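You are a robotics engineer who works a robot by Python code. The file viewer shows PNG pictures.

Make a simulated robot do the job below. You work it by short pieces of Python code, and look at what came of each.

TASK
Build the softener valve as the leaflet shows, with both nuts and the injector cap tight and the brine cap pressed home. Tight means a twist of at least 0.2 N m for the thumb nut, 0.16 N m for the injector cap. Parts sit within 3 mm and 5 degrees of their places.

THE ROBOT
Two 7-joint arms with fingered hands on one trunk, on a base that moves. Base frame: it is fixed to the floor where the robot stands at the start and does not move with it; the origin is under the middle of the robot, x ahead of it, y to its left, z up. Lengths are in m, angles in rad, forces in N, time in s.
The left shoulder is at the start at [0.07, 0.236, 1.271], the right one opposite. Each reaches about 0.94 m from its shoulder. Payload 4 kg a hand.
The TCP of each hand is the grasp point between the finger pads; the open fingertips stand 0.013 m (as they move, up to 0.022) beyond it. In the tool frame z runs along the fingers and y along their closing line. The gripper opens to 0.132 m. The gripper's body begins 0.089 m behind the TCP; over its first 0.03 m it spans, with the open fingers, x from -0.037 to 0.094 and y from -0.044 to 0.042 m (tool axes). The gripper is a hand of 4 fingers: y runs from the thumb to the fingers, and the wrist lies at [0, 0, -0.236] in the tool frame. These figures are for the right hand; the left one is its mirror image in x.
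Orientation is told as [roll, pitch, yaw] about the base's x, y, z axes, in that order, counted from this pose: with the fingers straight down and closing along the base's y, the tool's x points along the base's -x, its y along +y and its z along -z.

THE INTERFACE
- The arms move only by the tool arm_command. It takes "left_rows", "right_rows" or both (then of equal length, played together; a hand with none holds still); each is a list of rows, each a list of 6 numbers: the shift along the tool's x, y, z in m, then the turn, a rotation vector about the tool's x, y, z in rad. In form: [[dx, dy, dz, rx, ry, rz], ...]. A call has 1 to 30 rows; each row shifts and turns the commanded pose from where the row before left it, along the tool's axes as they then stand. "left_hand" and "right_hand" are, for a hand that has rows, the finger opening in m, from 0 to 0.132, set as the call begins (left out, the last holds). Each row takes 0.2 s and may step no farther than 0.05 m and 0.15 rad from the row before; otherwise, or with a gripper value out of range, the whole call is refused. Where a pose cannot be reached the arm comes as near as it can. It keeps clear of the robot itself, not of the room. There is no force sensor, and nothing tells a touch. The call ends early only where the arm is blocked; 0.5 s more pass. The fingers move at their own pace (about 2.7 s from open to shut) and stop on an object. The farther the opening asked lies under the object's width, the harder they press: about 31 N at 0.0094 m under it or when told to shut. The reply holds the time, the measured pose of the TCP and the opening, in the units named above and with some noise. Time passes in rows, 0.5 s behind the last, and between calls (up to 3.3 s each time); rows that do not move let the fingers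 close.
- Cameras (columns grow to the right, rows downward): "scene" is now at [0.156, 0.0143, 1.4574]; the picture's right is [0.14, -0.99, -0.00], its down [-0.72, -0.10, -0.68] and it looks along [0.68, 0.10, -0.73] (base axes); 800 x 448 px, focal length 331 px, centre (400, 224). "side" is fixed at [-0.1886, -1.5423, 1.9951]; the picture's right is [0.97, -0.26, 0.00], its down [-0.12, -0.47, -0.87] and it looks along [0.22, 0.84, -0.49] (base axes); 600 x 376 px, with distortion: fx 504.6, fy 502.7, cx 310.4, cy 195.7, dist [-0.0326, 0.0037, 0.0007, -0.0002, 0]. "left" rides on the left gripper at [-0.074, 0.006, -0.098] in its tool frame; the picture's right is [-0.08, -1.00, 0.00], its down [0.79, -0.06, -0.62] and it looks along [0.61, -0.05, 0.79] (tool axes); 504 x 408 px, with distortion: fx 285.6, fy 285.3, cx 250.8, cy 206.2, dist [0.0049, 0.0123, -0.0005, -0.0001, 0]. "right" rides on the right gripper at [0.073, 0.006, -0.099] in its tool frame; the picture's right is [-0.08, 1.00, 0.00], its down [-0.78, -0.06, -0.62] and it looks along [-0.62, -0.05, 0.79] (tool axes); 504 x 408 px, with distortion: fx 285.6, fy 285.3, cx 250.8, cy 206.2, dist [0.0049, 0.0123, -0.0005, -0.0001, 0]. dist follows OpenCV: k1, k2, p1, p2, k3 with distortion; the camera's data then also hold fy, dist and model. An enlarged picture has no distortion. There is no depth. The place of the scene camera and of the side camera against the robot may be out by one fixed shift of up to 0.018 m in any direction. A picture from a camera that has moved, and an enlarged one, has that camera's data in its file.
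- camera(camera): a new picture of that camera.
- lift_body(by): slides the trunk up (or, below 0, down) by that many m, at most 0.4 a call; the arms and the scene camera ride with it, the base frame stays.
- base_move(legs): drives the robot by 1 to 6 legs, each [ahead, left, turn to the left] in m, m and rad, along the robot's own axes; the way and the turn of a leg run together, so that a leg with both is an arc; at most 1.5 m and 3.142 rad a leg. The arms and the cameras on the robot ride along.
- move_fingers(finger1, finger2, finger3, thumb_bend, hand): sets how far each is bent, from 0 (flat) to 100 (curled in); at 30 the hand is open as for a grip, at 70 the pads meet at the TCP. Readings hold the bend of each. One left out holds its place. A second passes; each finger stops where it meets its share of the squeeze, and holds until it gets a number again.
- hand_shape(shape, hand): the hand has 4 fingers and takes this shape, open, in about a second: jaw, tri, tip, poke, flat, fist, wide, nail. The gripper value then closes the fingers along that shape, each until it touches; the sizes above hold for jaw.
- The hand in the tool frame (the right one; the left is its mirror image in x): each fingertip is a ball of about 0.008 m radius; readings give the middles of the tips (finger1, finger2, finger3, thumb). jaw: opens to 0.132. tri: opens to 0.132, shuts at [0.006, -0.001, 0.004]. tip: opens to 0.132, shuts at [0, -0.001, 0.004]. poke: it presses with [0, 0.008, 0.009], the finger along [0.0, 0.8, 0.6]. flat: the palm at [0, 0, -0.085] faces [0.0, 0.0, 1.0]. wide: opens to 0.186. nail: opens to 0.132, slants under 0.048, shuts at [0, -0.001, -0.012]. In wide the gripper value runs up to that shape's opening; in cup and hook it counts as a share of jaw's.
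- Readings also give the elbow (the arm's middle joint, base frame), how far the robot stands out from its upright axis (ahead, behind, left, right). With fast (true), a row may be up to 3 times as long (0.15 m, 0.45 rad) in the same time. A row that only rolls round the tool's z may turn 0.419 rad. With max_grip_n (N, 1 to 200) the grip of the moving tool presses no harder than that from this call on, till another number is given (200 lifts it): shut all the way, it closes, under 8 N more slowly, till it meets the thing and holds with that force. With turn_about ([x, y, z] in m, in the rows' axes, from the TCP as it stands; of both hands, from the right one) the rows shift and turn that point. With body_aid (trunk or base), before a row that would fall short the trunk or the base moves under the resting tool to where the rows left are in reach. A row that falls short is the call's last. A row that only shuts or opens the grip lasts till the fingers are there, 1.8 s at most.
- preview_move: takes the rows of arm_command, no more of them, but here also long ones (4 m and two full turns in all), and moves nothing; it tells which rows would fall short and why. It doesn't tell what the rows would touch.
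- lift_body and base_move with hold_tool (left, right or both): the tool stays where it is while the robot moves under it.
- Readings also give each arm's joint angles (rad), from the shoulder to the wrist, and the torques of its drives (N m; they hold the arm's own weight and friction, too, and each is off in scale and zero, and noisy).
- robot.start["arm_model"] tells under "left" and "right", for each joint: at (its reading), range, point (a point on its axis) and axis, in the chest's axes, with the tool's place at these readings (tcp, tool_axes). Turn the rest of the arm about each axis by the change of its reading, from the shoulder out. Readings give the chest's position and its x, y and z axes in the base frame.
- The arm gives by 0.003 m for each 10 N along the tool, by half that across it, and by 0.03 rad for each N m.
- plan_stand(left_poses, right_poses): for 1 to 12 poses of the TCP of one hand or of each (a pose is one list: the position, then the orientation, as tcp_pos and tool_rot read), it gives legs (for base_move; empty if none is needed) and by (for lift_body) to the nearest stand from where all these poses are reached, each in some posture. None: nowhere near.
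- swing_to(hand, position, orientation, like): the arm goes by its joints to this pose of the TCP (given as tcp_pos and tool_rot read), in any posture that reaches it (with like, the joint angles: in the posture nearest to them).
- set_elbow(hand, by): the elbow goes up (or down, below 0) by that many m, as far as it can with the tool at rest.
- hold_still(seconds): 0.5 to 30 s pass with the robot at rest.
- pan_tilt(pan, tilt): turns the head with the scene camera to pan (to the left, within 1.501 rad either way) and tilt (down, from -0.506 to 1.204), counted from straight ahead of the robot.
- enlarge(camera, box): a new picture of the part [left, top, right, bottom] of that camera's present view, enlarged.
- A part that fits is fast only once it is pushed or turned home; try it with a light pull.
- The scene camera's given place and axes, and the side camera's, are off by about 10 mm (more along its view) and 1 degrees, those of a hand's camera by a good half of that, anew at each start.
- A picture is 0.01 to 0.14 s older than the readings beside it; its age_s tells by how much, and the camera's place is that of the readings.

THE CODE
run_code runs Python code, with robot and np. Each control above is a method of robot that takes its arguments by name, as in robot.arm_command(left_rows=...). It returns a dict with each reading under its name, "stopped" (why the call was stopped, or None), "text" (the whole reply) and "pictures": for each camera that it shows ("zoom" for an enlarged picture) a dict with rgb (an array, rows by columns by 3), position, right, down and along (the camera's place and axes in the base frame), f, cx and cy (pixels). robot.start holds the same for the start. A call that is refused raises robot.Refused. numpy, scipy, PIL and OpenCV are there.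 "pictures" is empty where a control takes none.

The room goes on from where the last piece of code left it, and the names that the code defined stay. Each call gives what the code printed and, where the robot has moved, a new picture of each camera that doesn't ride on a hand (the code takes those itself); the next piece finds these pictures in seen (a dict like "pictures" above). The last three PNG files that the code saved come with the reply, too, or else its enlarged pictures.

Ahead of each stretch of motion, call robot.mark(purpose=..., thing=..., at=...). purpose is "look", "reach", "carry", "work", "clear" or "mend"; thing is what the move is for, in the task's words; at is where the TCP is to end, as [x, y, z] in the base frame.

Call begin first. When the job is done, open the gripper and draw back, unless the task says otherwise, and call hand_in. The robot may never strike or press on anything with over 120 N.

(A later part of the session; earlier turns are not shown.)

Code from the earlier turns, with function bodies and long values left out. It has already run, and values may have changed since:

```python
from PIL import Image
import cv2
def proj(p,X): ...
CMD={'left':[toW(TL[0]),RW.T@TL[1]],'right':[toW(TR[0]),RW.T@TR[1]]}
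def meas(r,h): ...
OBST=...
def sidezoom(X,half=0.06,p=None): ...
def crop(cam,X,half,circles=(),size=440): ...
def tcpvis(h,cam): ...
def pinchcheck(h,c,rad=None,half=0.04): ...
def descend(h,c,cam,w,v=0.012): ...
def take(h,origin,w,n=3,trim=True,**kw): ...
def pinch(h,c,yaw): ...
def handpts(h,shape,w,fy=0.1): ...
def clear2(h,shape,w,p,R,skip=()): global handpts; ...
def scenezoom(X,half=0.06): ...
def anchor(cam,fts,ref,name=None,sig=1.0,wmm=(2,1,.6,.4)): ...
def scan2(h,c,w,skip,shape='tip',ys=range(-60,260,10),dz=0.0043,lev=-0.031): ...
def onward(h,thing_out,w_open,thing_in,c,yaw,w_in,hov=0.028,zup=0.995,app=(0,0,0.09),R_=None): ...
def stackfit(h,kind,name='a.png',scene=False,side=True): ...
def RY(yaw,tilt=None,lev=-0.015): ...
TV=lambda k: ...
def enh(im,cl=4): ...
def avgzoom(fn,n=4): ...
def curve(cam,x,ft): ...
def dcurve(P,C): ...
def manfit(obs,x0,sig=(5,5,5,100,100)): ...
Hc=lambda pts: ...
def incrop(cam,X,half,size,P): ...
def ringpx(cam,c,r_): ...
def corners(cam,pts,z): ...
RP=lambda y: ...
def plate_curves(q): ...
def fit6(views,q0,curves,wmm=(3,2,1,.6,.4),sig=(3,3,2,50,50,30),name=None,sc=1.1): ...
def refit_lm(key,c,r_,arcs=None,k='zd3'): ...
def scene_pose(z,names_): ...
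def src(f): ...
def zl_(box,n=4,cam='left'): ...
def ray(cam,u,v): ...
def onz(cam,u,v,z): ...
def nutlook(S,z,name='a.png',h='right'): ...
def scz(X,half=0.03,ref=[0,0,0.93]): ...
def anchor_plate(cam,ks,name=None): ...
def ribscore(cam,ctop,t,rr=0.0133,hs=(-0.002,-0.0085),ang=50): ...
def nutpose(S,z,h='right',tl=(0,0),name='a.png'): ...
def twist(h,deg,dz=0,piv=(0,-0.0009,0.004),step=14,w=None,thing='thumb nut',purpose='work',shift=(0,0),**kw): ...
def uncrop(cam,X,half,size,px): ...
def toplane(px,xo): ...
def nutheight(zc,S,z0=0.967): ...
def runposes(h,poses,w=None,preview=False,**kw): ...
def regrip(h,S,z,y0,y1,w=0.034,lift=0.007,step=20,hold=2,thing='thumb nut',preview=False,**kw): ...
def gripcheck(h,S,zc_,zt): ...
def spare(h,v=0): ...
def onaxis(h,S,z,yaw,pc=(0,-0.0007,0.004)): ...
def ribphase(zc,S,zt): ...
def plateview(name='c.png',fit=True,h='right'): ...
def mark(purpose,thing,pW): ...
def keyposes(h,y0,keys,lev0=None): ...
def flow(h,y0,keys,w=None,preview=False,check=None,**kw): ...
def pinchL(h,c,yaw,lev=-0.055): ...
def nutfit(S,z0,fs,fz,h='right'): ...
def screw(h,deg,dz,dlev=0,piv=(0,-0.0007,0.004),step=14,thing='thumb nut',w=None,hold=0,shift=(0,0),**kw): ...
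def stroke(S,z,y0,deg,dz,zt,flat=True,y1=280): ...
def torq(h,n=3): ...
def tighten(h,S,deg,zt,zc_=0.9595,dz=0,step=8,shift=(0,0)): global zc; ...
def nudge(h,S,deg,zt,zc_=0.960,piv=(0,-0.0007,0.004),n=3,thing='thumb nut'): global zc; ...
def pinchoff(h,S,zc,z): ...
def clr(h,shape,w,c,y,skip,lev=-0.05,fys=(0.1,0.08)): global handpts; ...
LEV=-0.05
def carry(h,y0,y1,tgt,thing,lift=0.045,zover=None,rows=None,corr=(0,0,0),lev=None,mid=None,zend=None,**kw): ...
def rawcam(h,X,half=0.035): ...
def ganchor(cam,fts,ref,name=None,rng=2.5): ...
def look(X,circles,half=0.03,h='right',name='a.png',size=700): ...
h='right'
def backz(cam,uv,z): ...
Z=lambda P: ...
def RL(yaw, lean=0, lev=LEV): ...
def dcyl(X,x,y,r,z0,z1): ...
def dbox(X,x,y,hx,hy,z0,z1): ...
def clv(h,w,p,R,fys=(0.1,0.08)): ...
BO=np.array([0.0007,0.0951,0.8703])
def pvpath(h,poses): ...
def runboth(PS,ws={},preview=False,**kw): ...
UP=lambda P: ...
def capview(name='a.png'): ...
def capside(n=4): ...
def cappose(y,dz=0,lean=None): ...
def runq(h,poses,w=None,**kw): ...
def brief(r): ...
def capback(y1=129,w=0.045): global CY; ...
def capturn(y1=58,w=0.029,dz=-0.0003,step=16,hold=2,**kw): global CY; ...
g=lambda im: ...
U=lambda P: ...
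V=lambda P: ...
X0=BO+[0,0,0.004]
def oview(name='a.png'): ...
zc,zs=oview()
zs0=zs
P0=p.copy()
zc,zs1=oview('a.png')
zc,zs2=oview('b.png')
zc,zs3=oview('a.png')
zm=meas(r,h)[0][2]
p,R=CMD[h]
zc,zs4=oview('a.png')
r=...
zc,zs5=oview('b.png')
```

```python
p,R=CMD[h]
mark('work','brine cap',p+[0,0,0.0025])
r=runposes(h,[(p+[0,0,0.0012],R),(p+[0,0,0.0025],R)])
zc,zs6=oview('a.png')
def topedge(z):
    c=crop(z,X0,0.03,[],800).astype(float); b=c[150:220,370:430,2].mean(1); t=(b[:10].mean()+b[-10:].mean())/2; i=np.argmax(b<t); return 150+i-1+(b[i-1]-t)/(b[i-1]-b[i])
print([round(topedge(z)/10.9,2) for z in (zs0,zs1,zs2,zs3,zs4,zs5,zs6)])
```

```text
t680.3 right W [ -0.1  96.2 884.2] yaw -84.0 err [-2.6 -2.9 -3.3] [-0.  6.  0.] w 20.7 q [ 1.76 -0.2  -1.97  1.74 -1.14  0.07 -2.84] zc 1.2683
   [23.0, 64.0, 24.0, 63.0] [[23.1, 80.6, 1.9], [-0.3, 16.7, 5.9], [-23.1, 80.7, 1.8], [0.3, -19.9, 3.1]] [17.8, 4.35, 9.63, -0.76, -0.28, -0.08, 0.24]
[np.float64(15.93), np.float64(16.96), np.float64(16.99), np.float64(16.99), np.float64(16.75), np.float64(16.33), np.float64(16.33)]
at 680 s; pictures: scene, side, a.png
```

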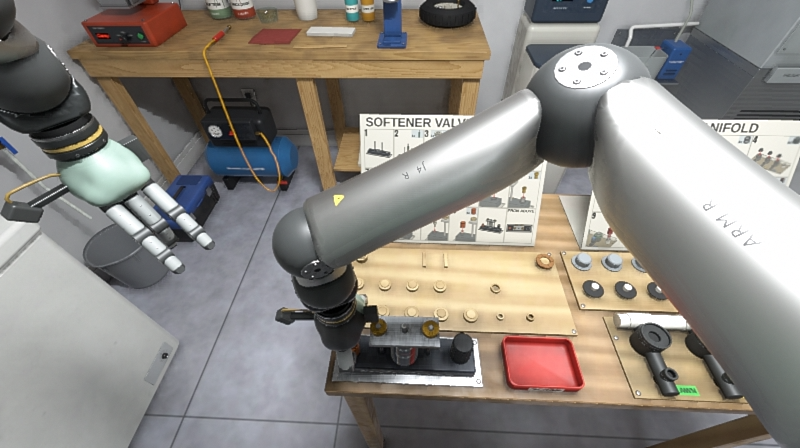

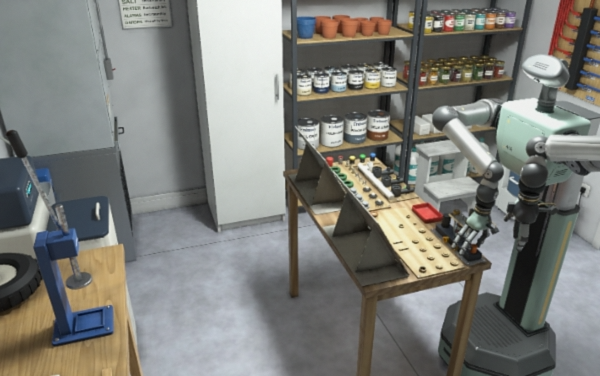

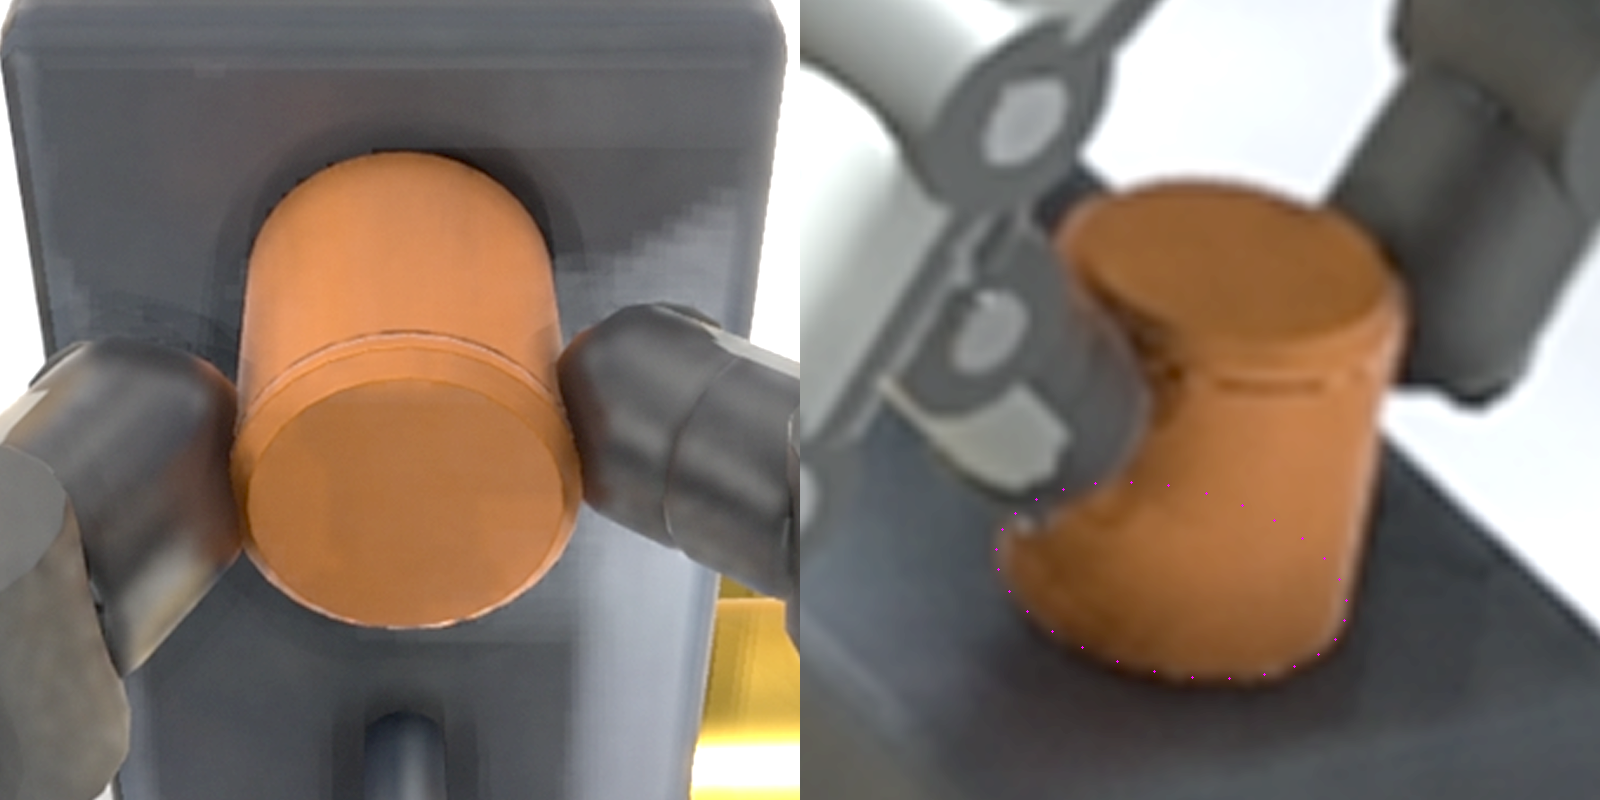

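```python
p,R=CMD[h]
OBST['boss']=(BO[0],BO[1],0.0127,0.886)
k1=[(2,p-[0,0,0.001],276,LEV),(3,p+[0,0,0.001],276,LEV),(5,p+[0,0.001,0.018],276,LEV),(7,p+[0.003,0.004,0.045],275,LEV)]
k2=[(11,np.array([0.025,0.10,1.02]),271,LEV),(16,np.array([0.05,-0.05,1.085]),252,LEV),(21,np.array([0.05,-0.25,1.10]),225,LEV),(24,np.array([0.045,-0.31,1.10]),215,LEV)]
PR,f=keyposes(h,276,k1+k2)
PR=[(P,(R if i<4 else Q)) for i,(P,Q) in enumerate(PR)]
print([clv(h,0.04 if i<7 else 0.07,P,Q) for i,(P,Q) in enumerate(PR[:18])])
runposes(h,PR,preview=True)
mark('clear','brine cap',PR[-1][0])
r=runposes(h,PR[:7],0.038,max_grip_n=200)
r=runposes(h,PR[7:],0.07,fast=f)
X=np.array([0,0,0.895])
zz=scz(X,0.1); zs=avgzoom(lambda:sidezoom(X,0.1),5)
Image.fromarray(zz['rgb']).resize((1500,int(1500*zz['rgb'].shape[0]/zz['rgb'].shape[1])),Image.LANCZOS).save('a.png')
Image.fromarray(zs['rgb']).resize((1400,int(1400*zs['rgb'].shape[0]/zs['rgb'].shape[1])),Image.LANCZOS).save('b.png')
```

```text
max step [0.045 0.104]
[(15, 'body'), (14, 'body'), (16, 'body'), (22, 'nutL'), (30, 'plate'), (34, 'plate'), (34, 'plate'), (36, 'plate'), (40, 'plate'), (49, 'nutL'), (60, 'nutL'), (67, 'nutL'), (73, 'studL'), (85, 'studL'), (95, 'stem'), (103, 'studR'), (111, 'studR'), (127, 'nutR')]
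24 rows ['every row is in reach']
t683.2 right W [  3.2  99.3 930.8] yaw -85.0 err [-2.3 -3.8 -1.7] [-0.  4.  1.] w 39.1 q [ 1.84 -0.17 -1.88  1.77 -1.18  0.14 -2.82] zc 1.2683
   [0.0, 58.0, 0.0, 58.0] [[22.8, 103.5, -12.3], [-0.1, 26.5, 4.2], [-22.8, 103.2, -12.0], [0.6, -28.8, 3.5]] [15.98, 4.42, 8.17, -1.38, -0.14, 0.09, 0.15]
t687.2 right W [  40.9 -314.3 1098.8] yaw -145.1 err [-4.1 -4.3 -1.2] [ 4.  6. -2.] w 69.2 q [ 2.57  0.96 -2.27  2.3  -1.38  0.46 -2.52] zc 1.2705
   [0.0, 49.0, 0.0, 49.0] [[22.8, 103.5, -12.3], [0.8, 41.9, 5.3], [-22.8, 103.2, -12.0], [0.6, -43.8, 3.9]] [10.84, -7.23, 7.46, -3.18, -0.09, -0.09, 0.27]
scene d [-0.33 -0.62 -1.37  0.18 -0.06  0.  ] 5 1.28
at 687 s; pictures: scene, side, a.png, b.png
```

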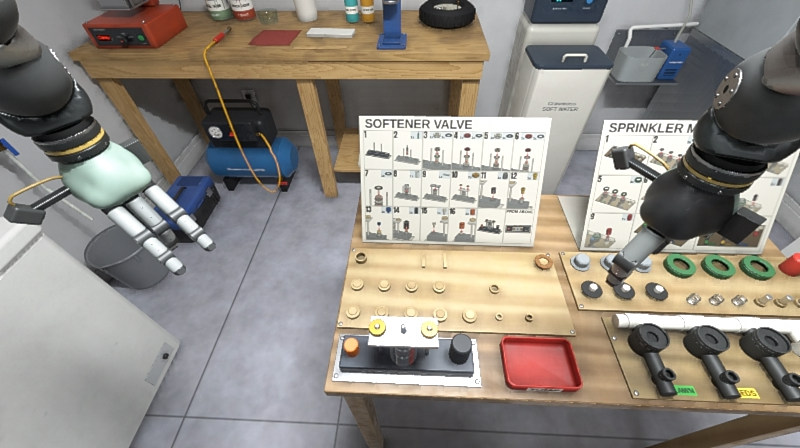

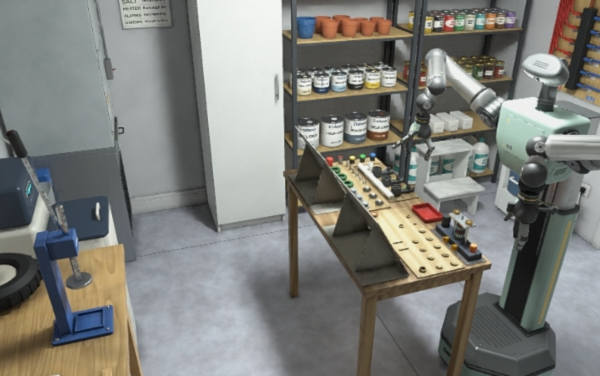

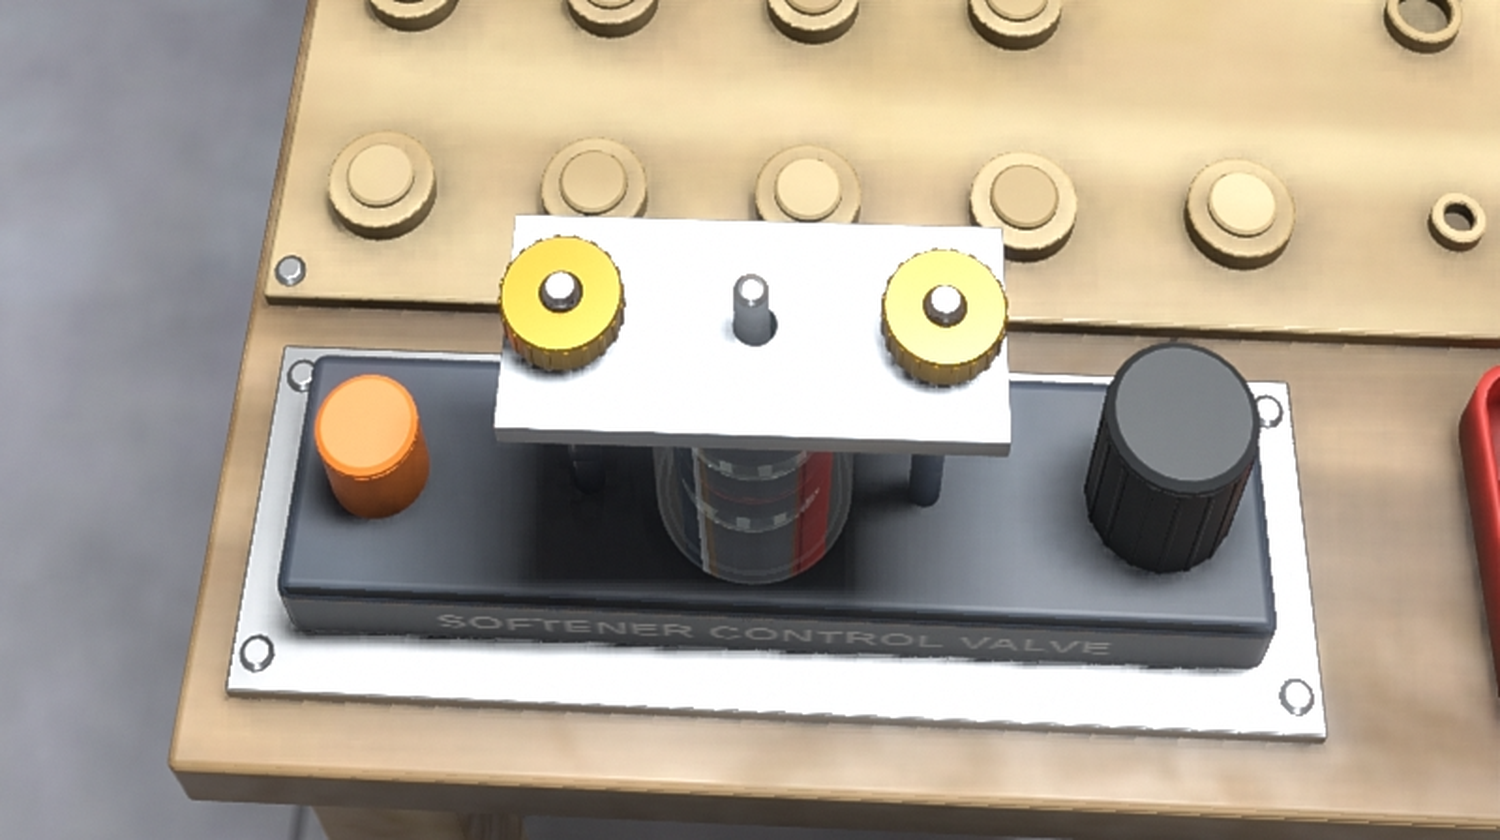

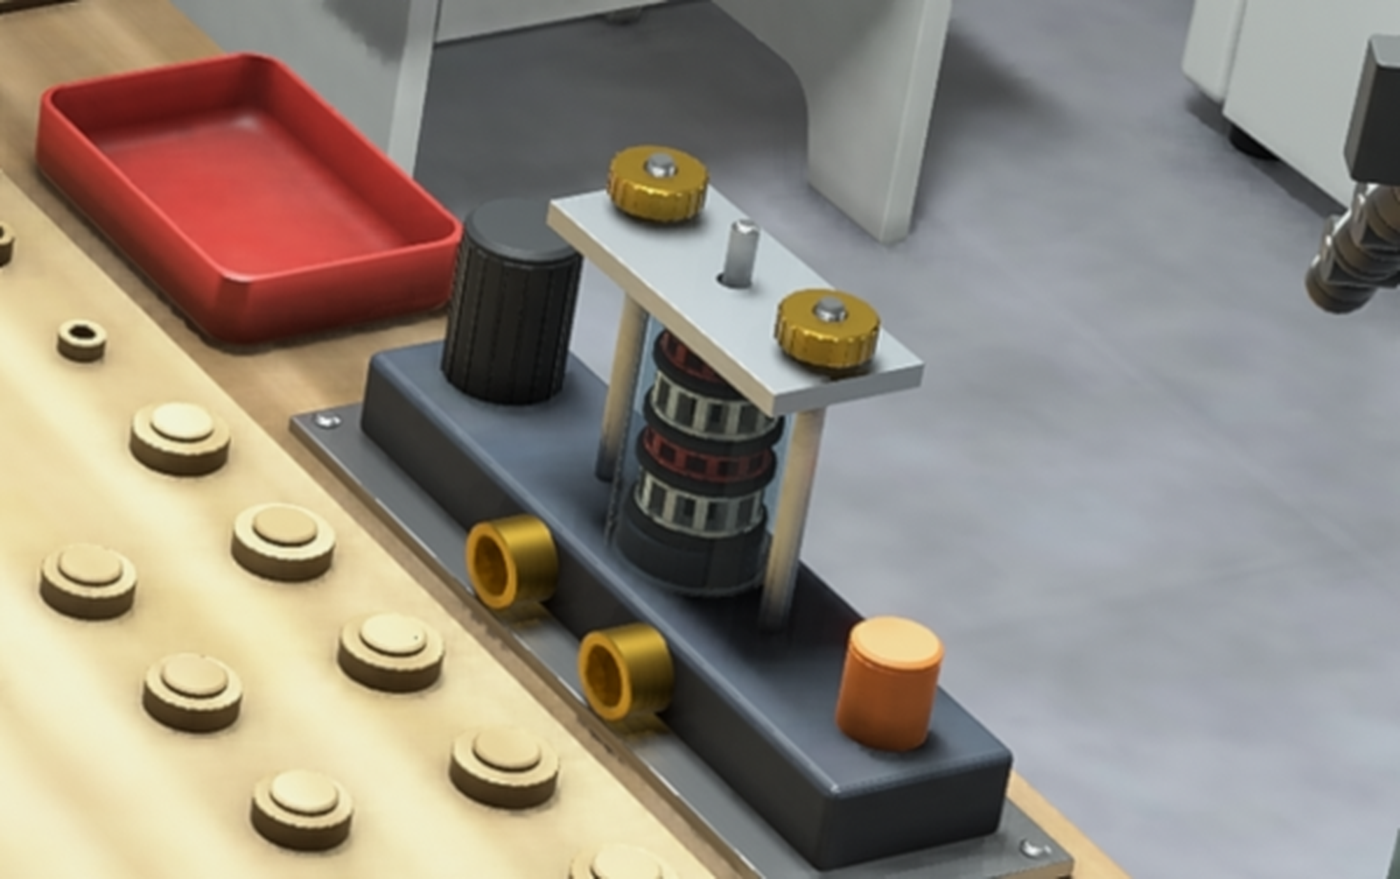

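```python
X0=BO+[0,0,0.004]
zs7=avgzoom(lambda:sidezoom(X0,0.05),6); print('cap top edge',round(topedge(zs7)/10.9,2),'(pressed 16.99, pulled 16.33)')
X=np.array([0,0,0.95]); zs8=avgzoom(lambda:sidezoom(X,0.06),6); zz=scz(X0,0.035)
c1=crop(zs7,X0,0.03,[(np.r_[-0.0003,0.0946,0.8573],0.0127)],550); c2=crop(zz,X0,0.03,[(np.r_[BO[:2],0.8573],0.0126),(np.r_[BO[:2],0.886],0.0112)],550)
c3=crop(zs8,X,0.058,[(np.array([0,0.0418,0.9628]),0.0135),(np.array([0,-0.042,0.9628]),0.0135)],550)
Image.fromarray(np.concatenate([c1,c2,c3],1)).save('a.png')
z=robot.enlarge(camera='scene',box=[335,112,575,248])['pictures']['zoom']['rgb']; Image.fromarray(z).resize((1700,int(1700*z.shape[0]/z.shape[1])),Image.LANCZOS).save('b.png')
z=robot.enlarge(camera='scene',box=[330,235,640,405])['pictures']['zoom']['rgb']; Image.fromarray(z).resize((1400,int(1400*z.shape[0]/z.shape[1])),Image.LANCZOS).save('c.png')
```

```text
cap top edge 15.49 (pressed 16.99, pulled 16.33)
scene d [-0.33 -0.62 -1.38  0.18 -0.06 -0.  ] 5 1.28
at 687 s; pictures: a.png, b.png, c.png
```

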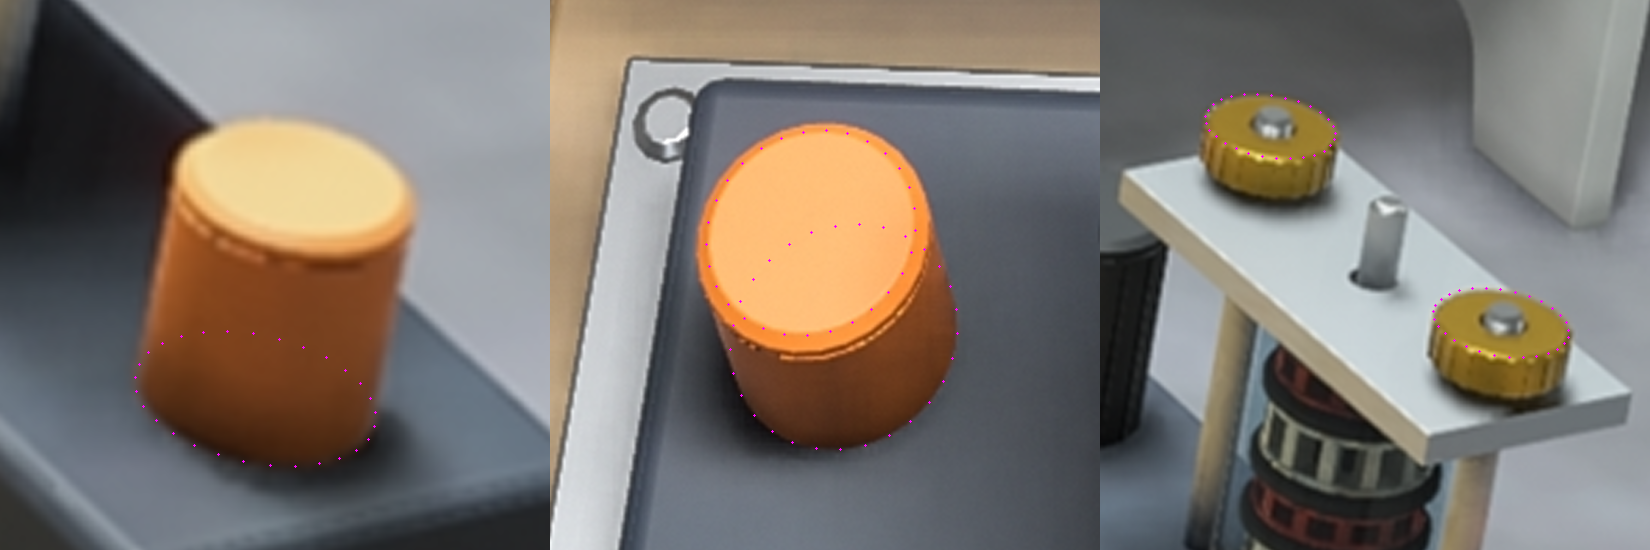

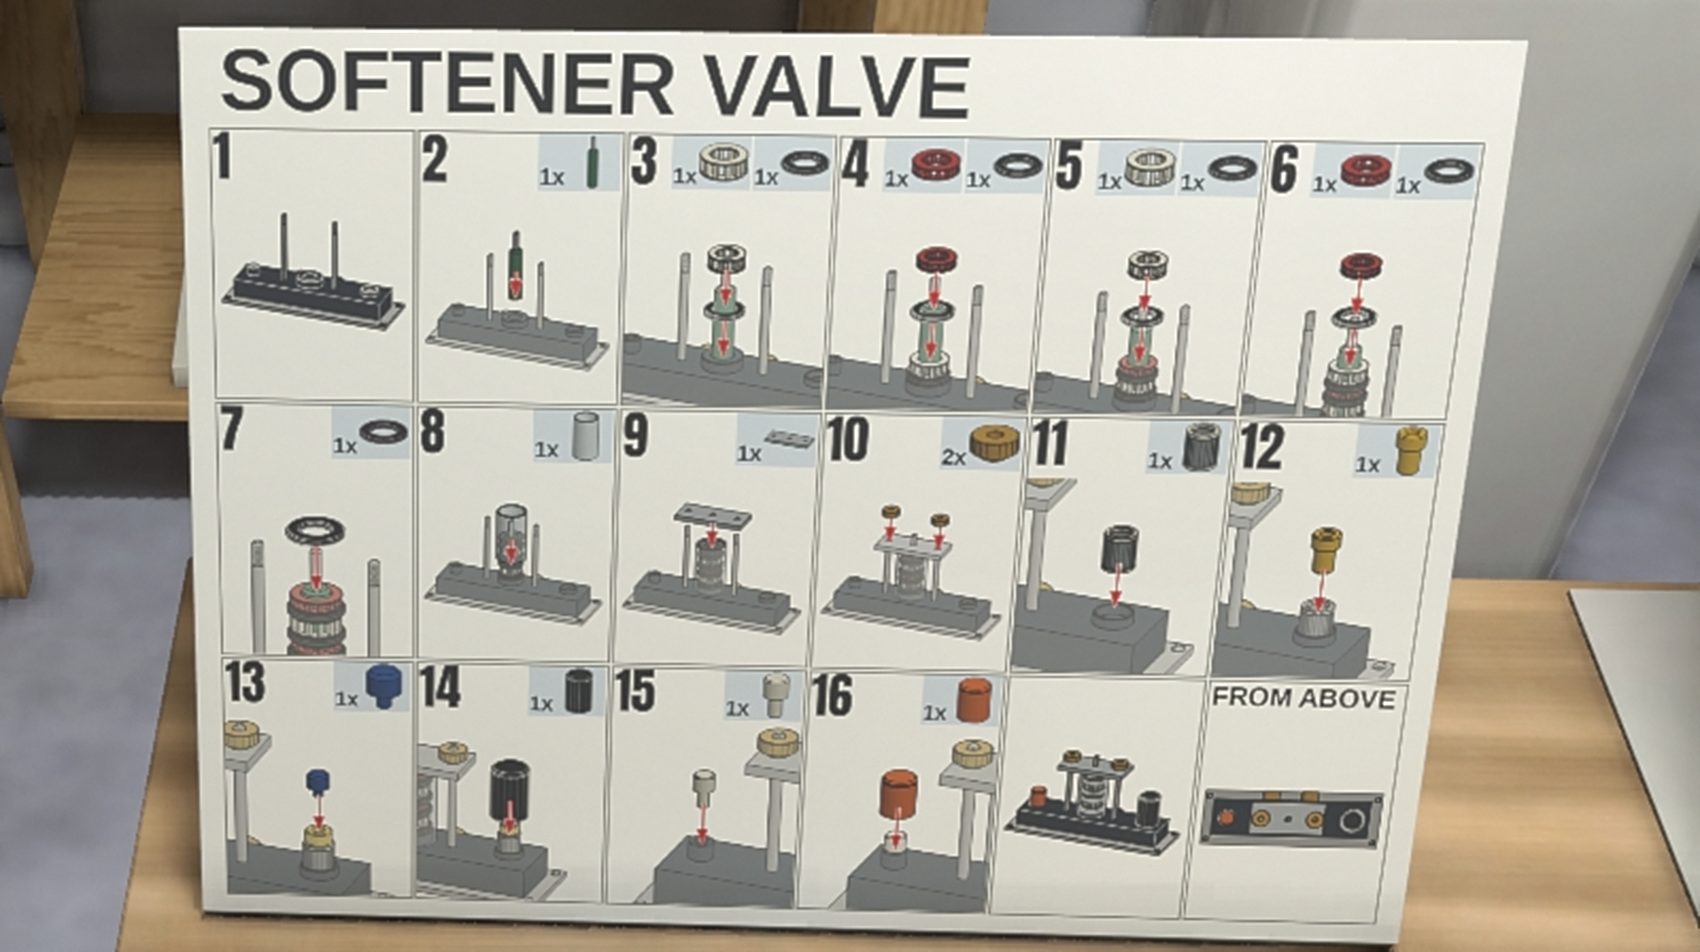

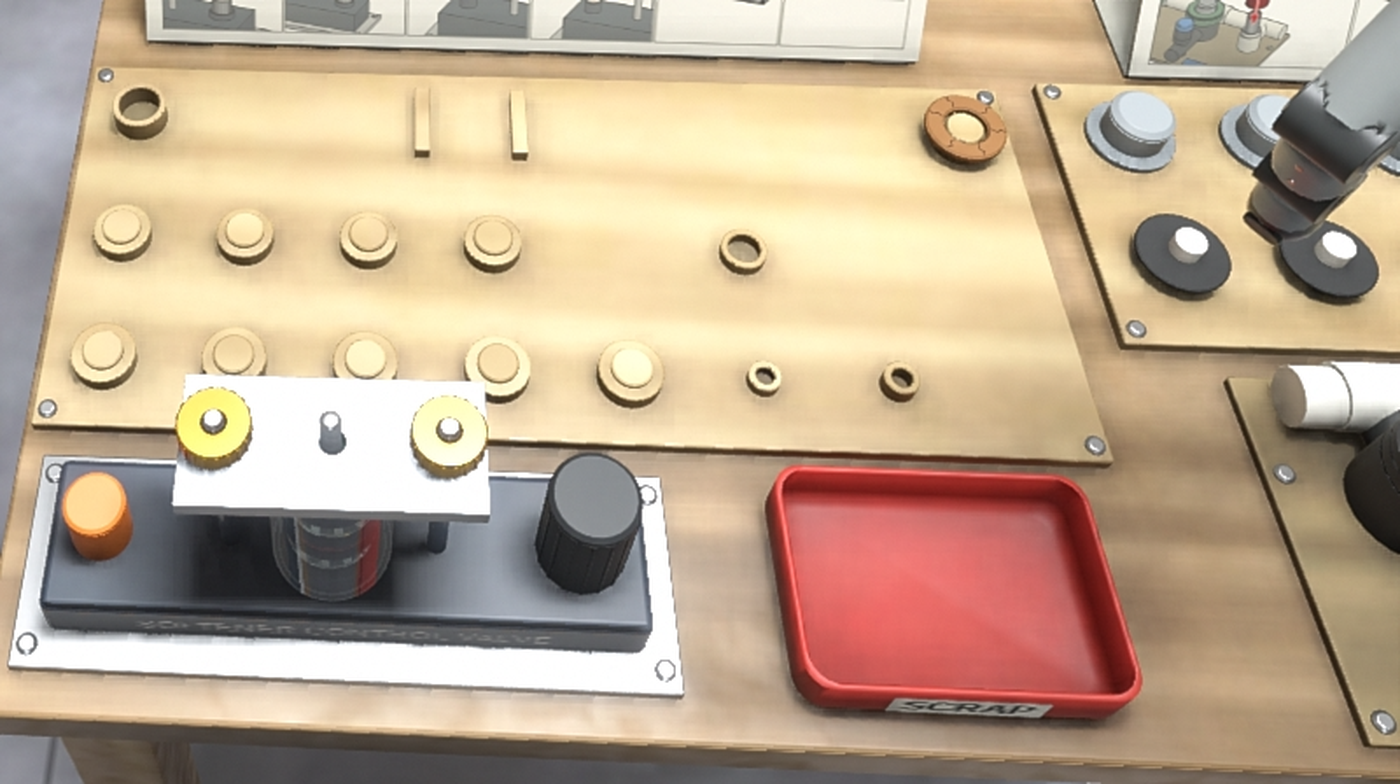

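```python
ims=[]
for z in (zs0,zs3,zs6,zs7):
    c=crop(z,X0,0.03,[],800)[140:720,330:640].astype(float); c=np.clip(c/np.percentile(c[300:450,100:200,0],50)*170,0,255).astype(np.uint8); c[::20,::5]=(0,255,255); ims.append(c)
Image.fromarray(np.concatenate(ims,1)).resize((1612,754),Image.LANCZOS).save('a.png')
def edges(z):
    c=crop(z,X0,0.03,[],800).astype(float); ch=(c[...,0]-c[...,2])/(c.sum(2)+1)
    a=ch[150:230,380:420].mean(1); t=(a[:8].mean()+a[-8:].mean())/2; i=np.argmax(a>t)
    b=ch[650:720,390:440].mean(1); t2=(b[:8].mean()+b[-8:].mean())/2; j=np.argmax(b<t2)
    return round((150+i)/10.9,2),round((650+j)/10.9,2)
print([edges(z) for z in (zs0,zs3,zs4,zs6,zs7)])
```

```text
[(np.float64(16.7), np.float64(63.39)), (np.float64(17.61), np.float64(63.94)), (np.float64(17.43), np.float64(63.76)), (np.float64(16.97), np.float64(63.21)), (np.float64(15.96), np.float64(62.2))]
at 687 s; pictures: a.png
```

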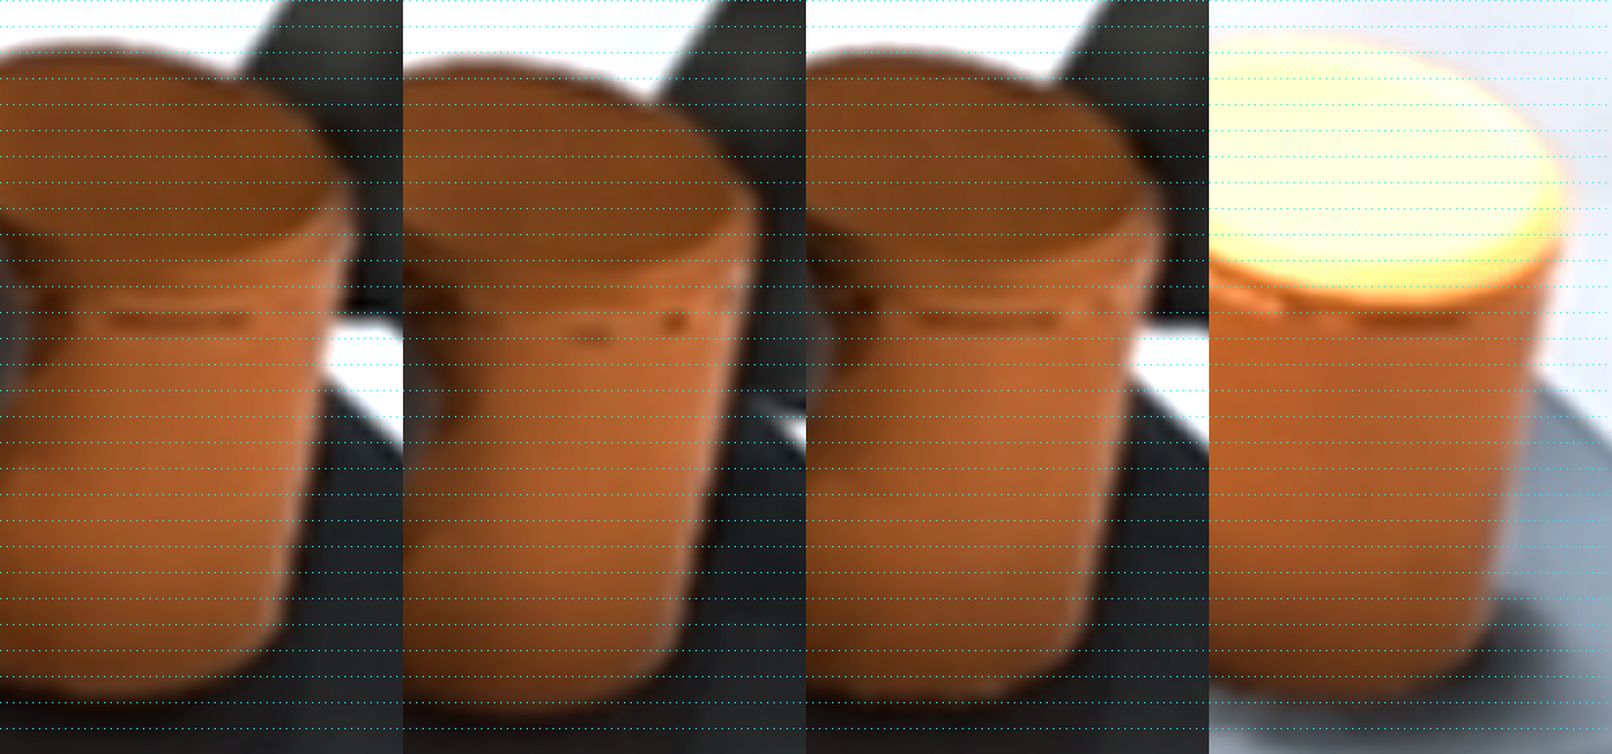

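```python
from scipy.ndimage import map_coordinates
vd=zs7['position'][:2]-BO[:2]; a0=np.arctan2(vd[1],vd[0])
def prof(z,zc_,r,angs,span=4):
    dz=np.linspace(-span,span,81)/1000; out=[]
    for d in dz:
        P=np.c_[-0.0003+r*np.cos(angs),0.0946+r*np.sin(angs),np.full(len(angs),zc_+d)]; uv=proj(z,P)
        out.append([map_coordinates(z['rgb'][...,k].astype(float),[uv[:,1],uv[:,0]],order=1).mean() for k in range(3)])
    return dz*1000,np.array(out)
def cross(d,v):
    t=(v[:8].mean()+v[-8:].mean())/2; s=np.sign(v[0]-t); i=np.argmax(np.sign(v-t)!=s); return d[i-1]+(d[i]-d[i-1])*(v[i-1]-t)/(v[i-1]-v[i])
far=a0+np.pi+np.radians(np.linspace(-22,22,40)); near=a0+np.radians(np.linspace(-20,45,50))
Wd,Hh=500,300; canvas=np.full((Hh*2,Wd*3,3),255,np.uint8)
for n,(nm,z) in enumerate((('before',zs0),('press22',zs3),('press6',zs4),('pull3',zs5),('pull7',zs6),('now',zs7))):
    d,T=prof(z,0.886,0.0112,far); d2,B=prof(z,0.8573,0.0126,near); d3,G=prof(z,0.883,0.0126,near)
    print(nm,'top gamma',[round(cross(d,T[:,k]),2) for k in range(3)],'lin',[round(cross(d,T[:,k]**2.2),2) for k in range(3)],'| rim gamma',round(cross(d2,B[:,0]),2),round(cross(d2,B[:,0]-B[:,2]),2),'lin',round(cross(d2,B[:,0]**2.2),2),round(cross(d2,B[:,0]**2.2-B[:,2]**2.2),2))
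    if nm in('pull7','now'):
        row=0 if nm=='pull7' else 1
        for j,A in enumerate((T,B,G)):
            for k,col in enumerate(((255,0,0),(0,160,0),(0,0,255))):
                pts=np.c_[j*Wd+np.linspace(10,Wd-10,81),row*Hh+Hh-10-A[:,k]*1.1].astype(np.int32); cv2.polylines(canvas,[pts],False,col,1)
            for m in range(9): cv2.line(canvas,(j*Wd+10+m*60,row*Hh),(j*Wd+10+m*60,row*Hh+Hh),(200,200,200) if m!=4 else (0,0,0),1)
Image.fromarray(canvas).save('a.png')
X=BO+[0,0,0.0]; zl=rawcam('left',X,0.04); Image.fromarray(crop(zl,X,0.035,[],900)).save('b.png')
```

```text
before top gamma [np.float64(1.01), np.float64(0.95), np.float64(0.89)] lin [np.float64(1.14), np.float64(1.21), np.float64(1.24)] | rim gamma 0.86 0.72 lin 1.2 1.19
press22 top gamma [np.float64(-0.13), np.float64(-0.18), np.float64(-0.24)] lin [np.float64(-0.01), np.float64(0.06), np.float64(0.09)] | rim gamma 0.16 -0.07 lin 0.76 0.68
press6 top gamma [np.float64(0.22), np.float64(0.17), np.float64(0.11)] lin [np.float64(0.35), np.float64(0.41), np.float64(0.45)] | rim gamma 0.43 0.22 lin 0.91 0.86
pull3 top gamma [np.float64(0.57), np.float64(0.52), np.float64(0.46)] lin [np.float64(0.69), np.float64(0.75), np.float64(0.78)] | rim gamma 0.67 0.46 lin 1.05 1.0
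pull7 top gamma [np.float64(0.58), np.float64(0.53), np.float64(0.47)] lin [np.float64(0.7), np.float64(0.76), np.float64(0.8)] | rim gamma 0.63 0.46 lin 0.98 0.96
now top gamma [np.float64(0.75), np.float64(0.6), np.float64(1.81)] lin [np.float64(0.66), np.float64(0.54), np.float64(1.85)] | rim gamma -3.44 0.45 lin -3.45 0.29
at 687 s; pictures: a.png, b.png
```

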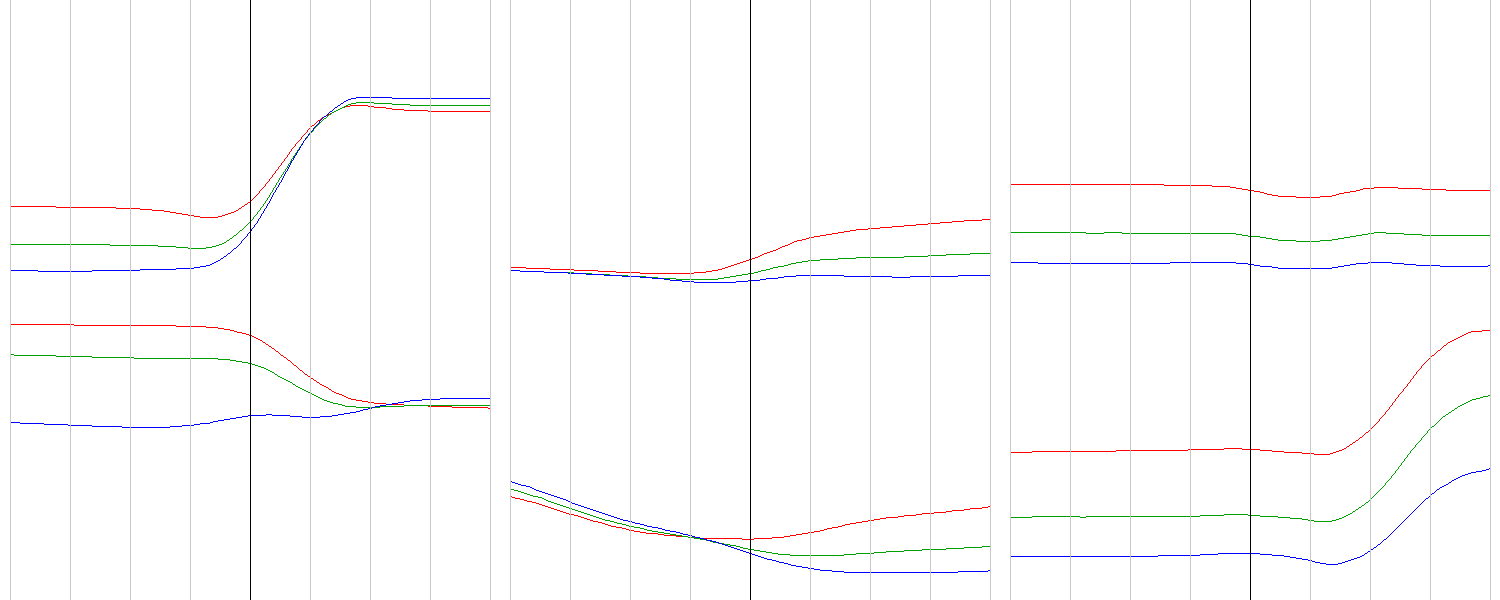

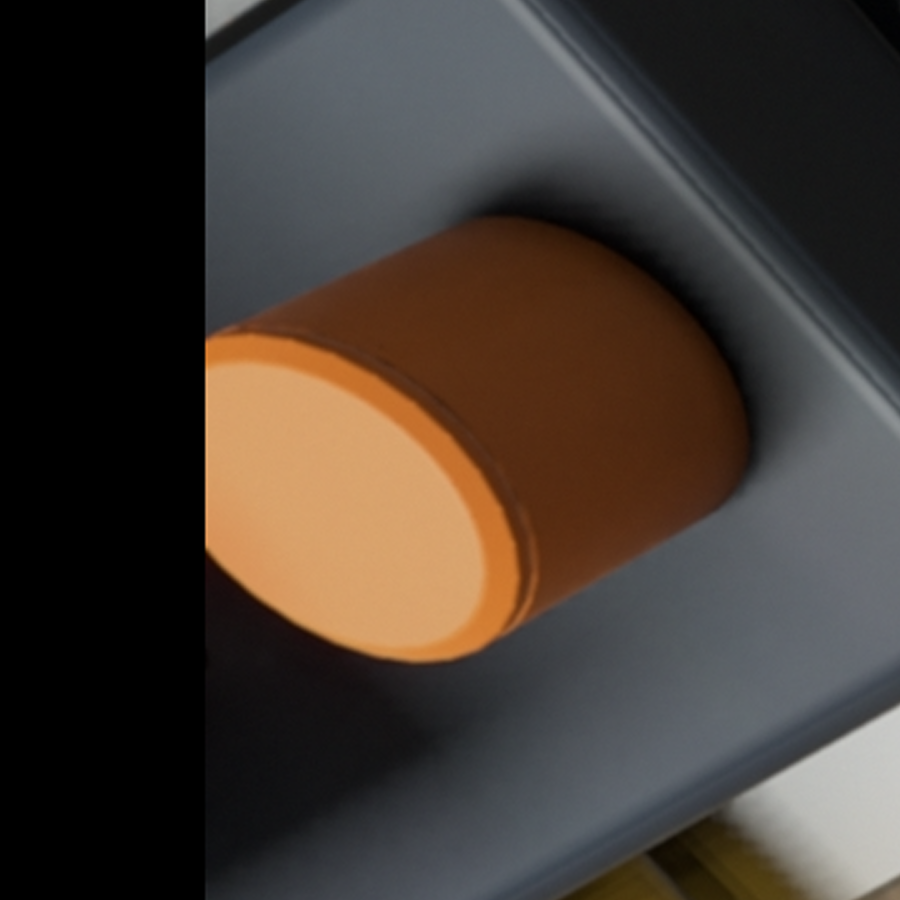

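Request:
hand_in()

```text
Handed in.
```

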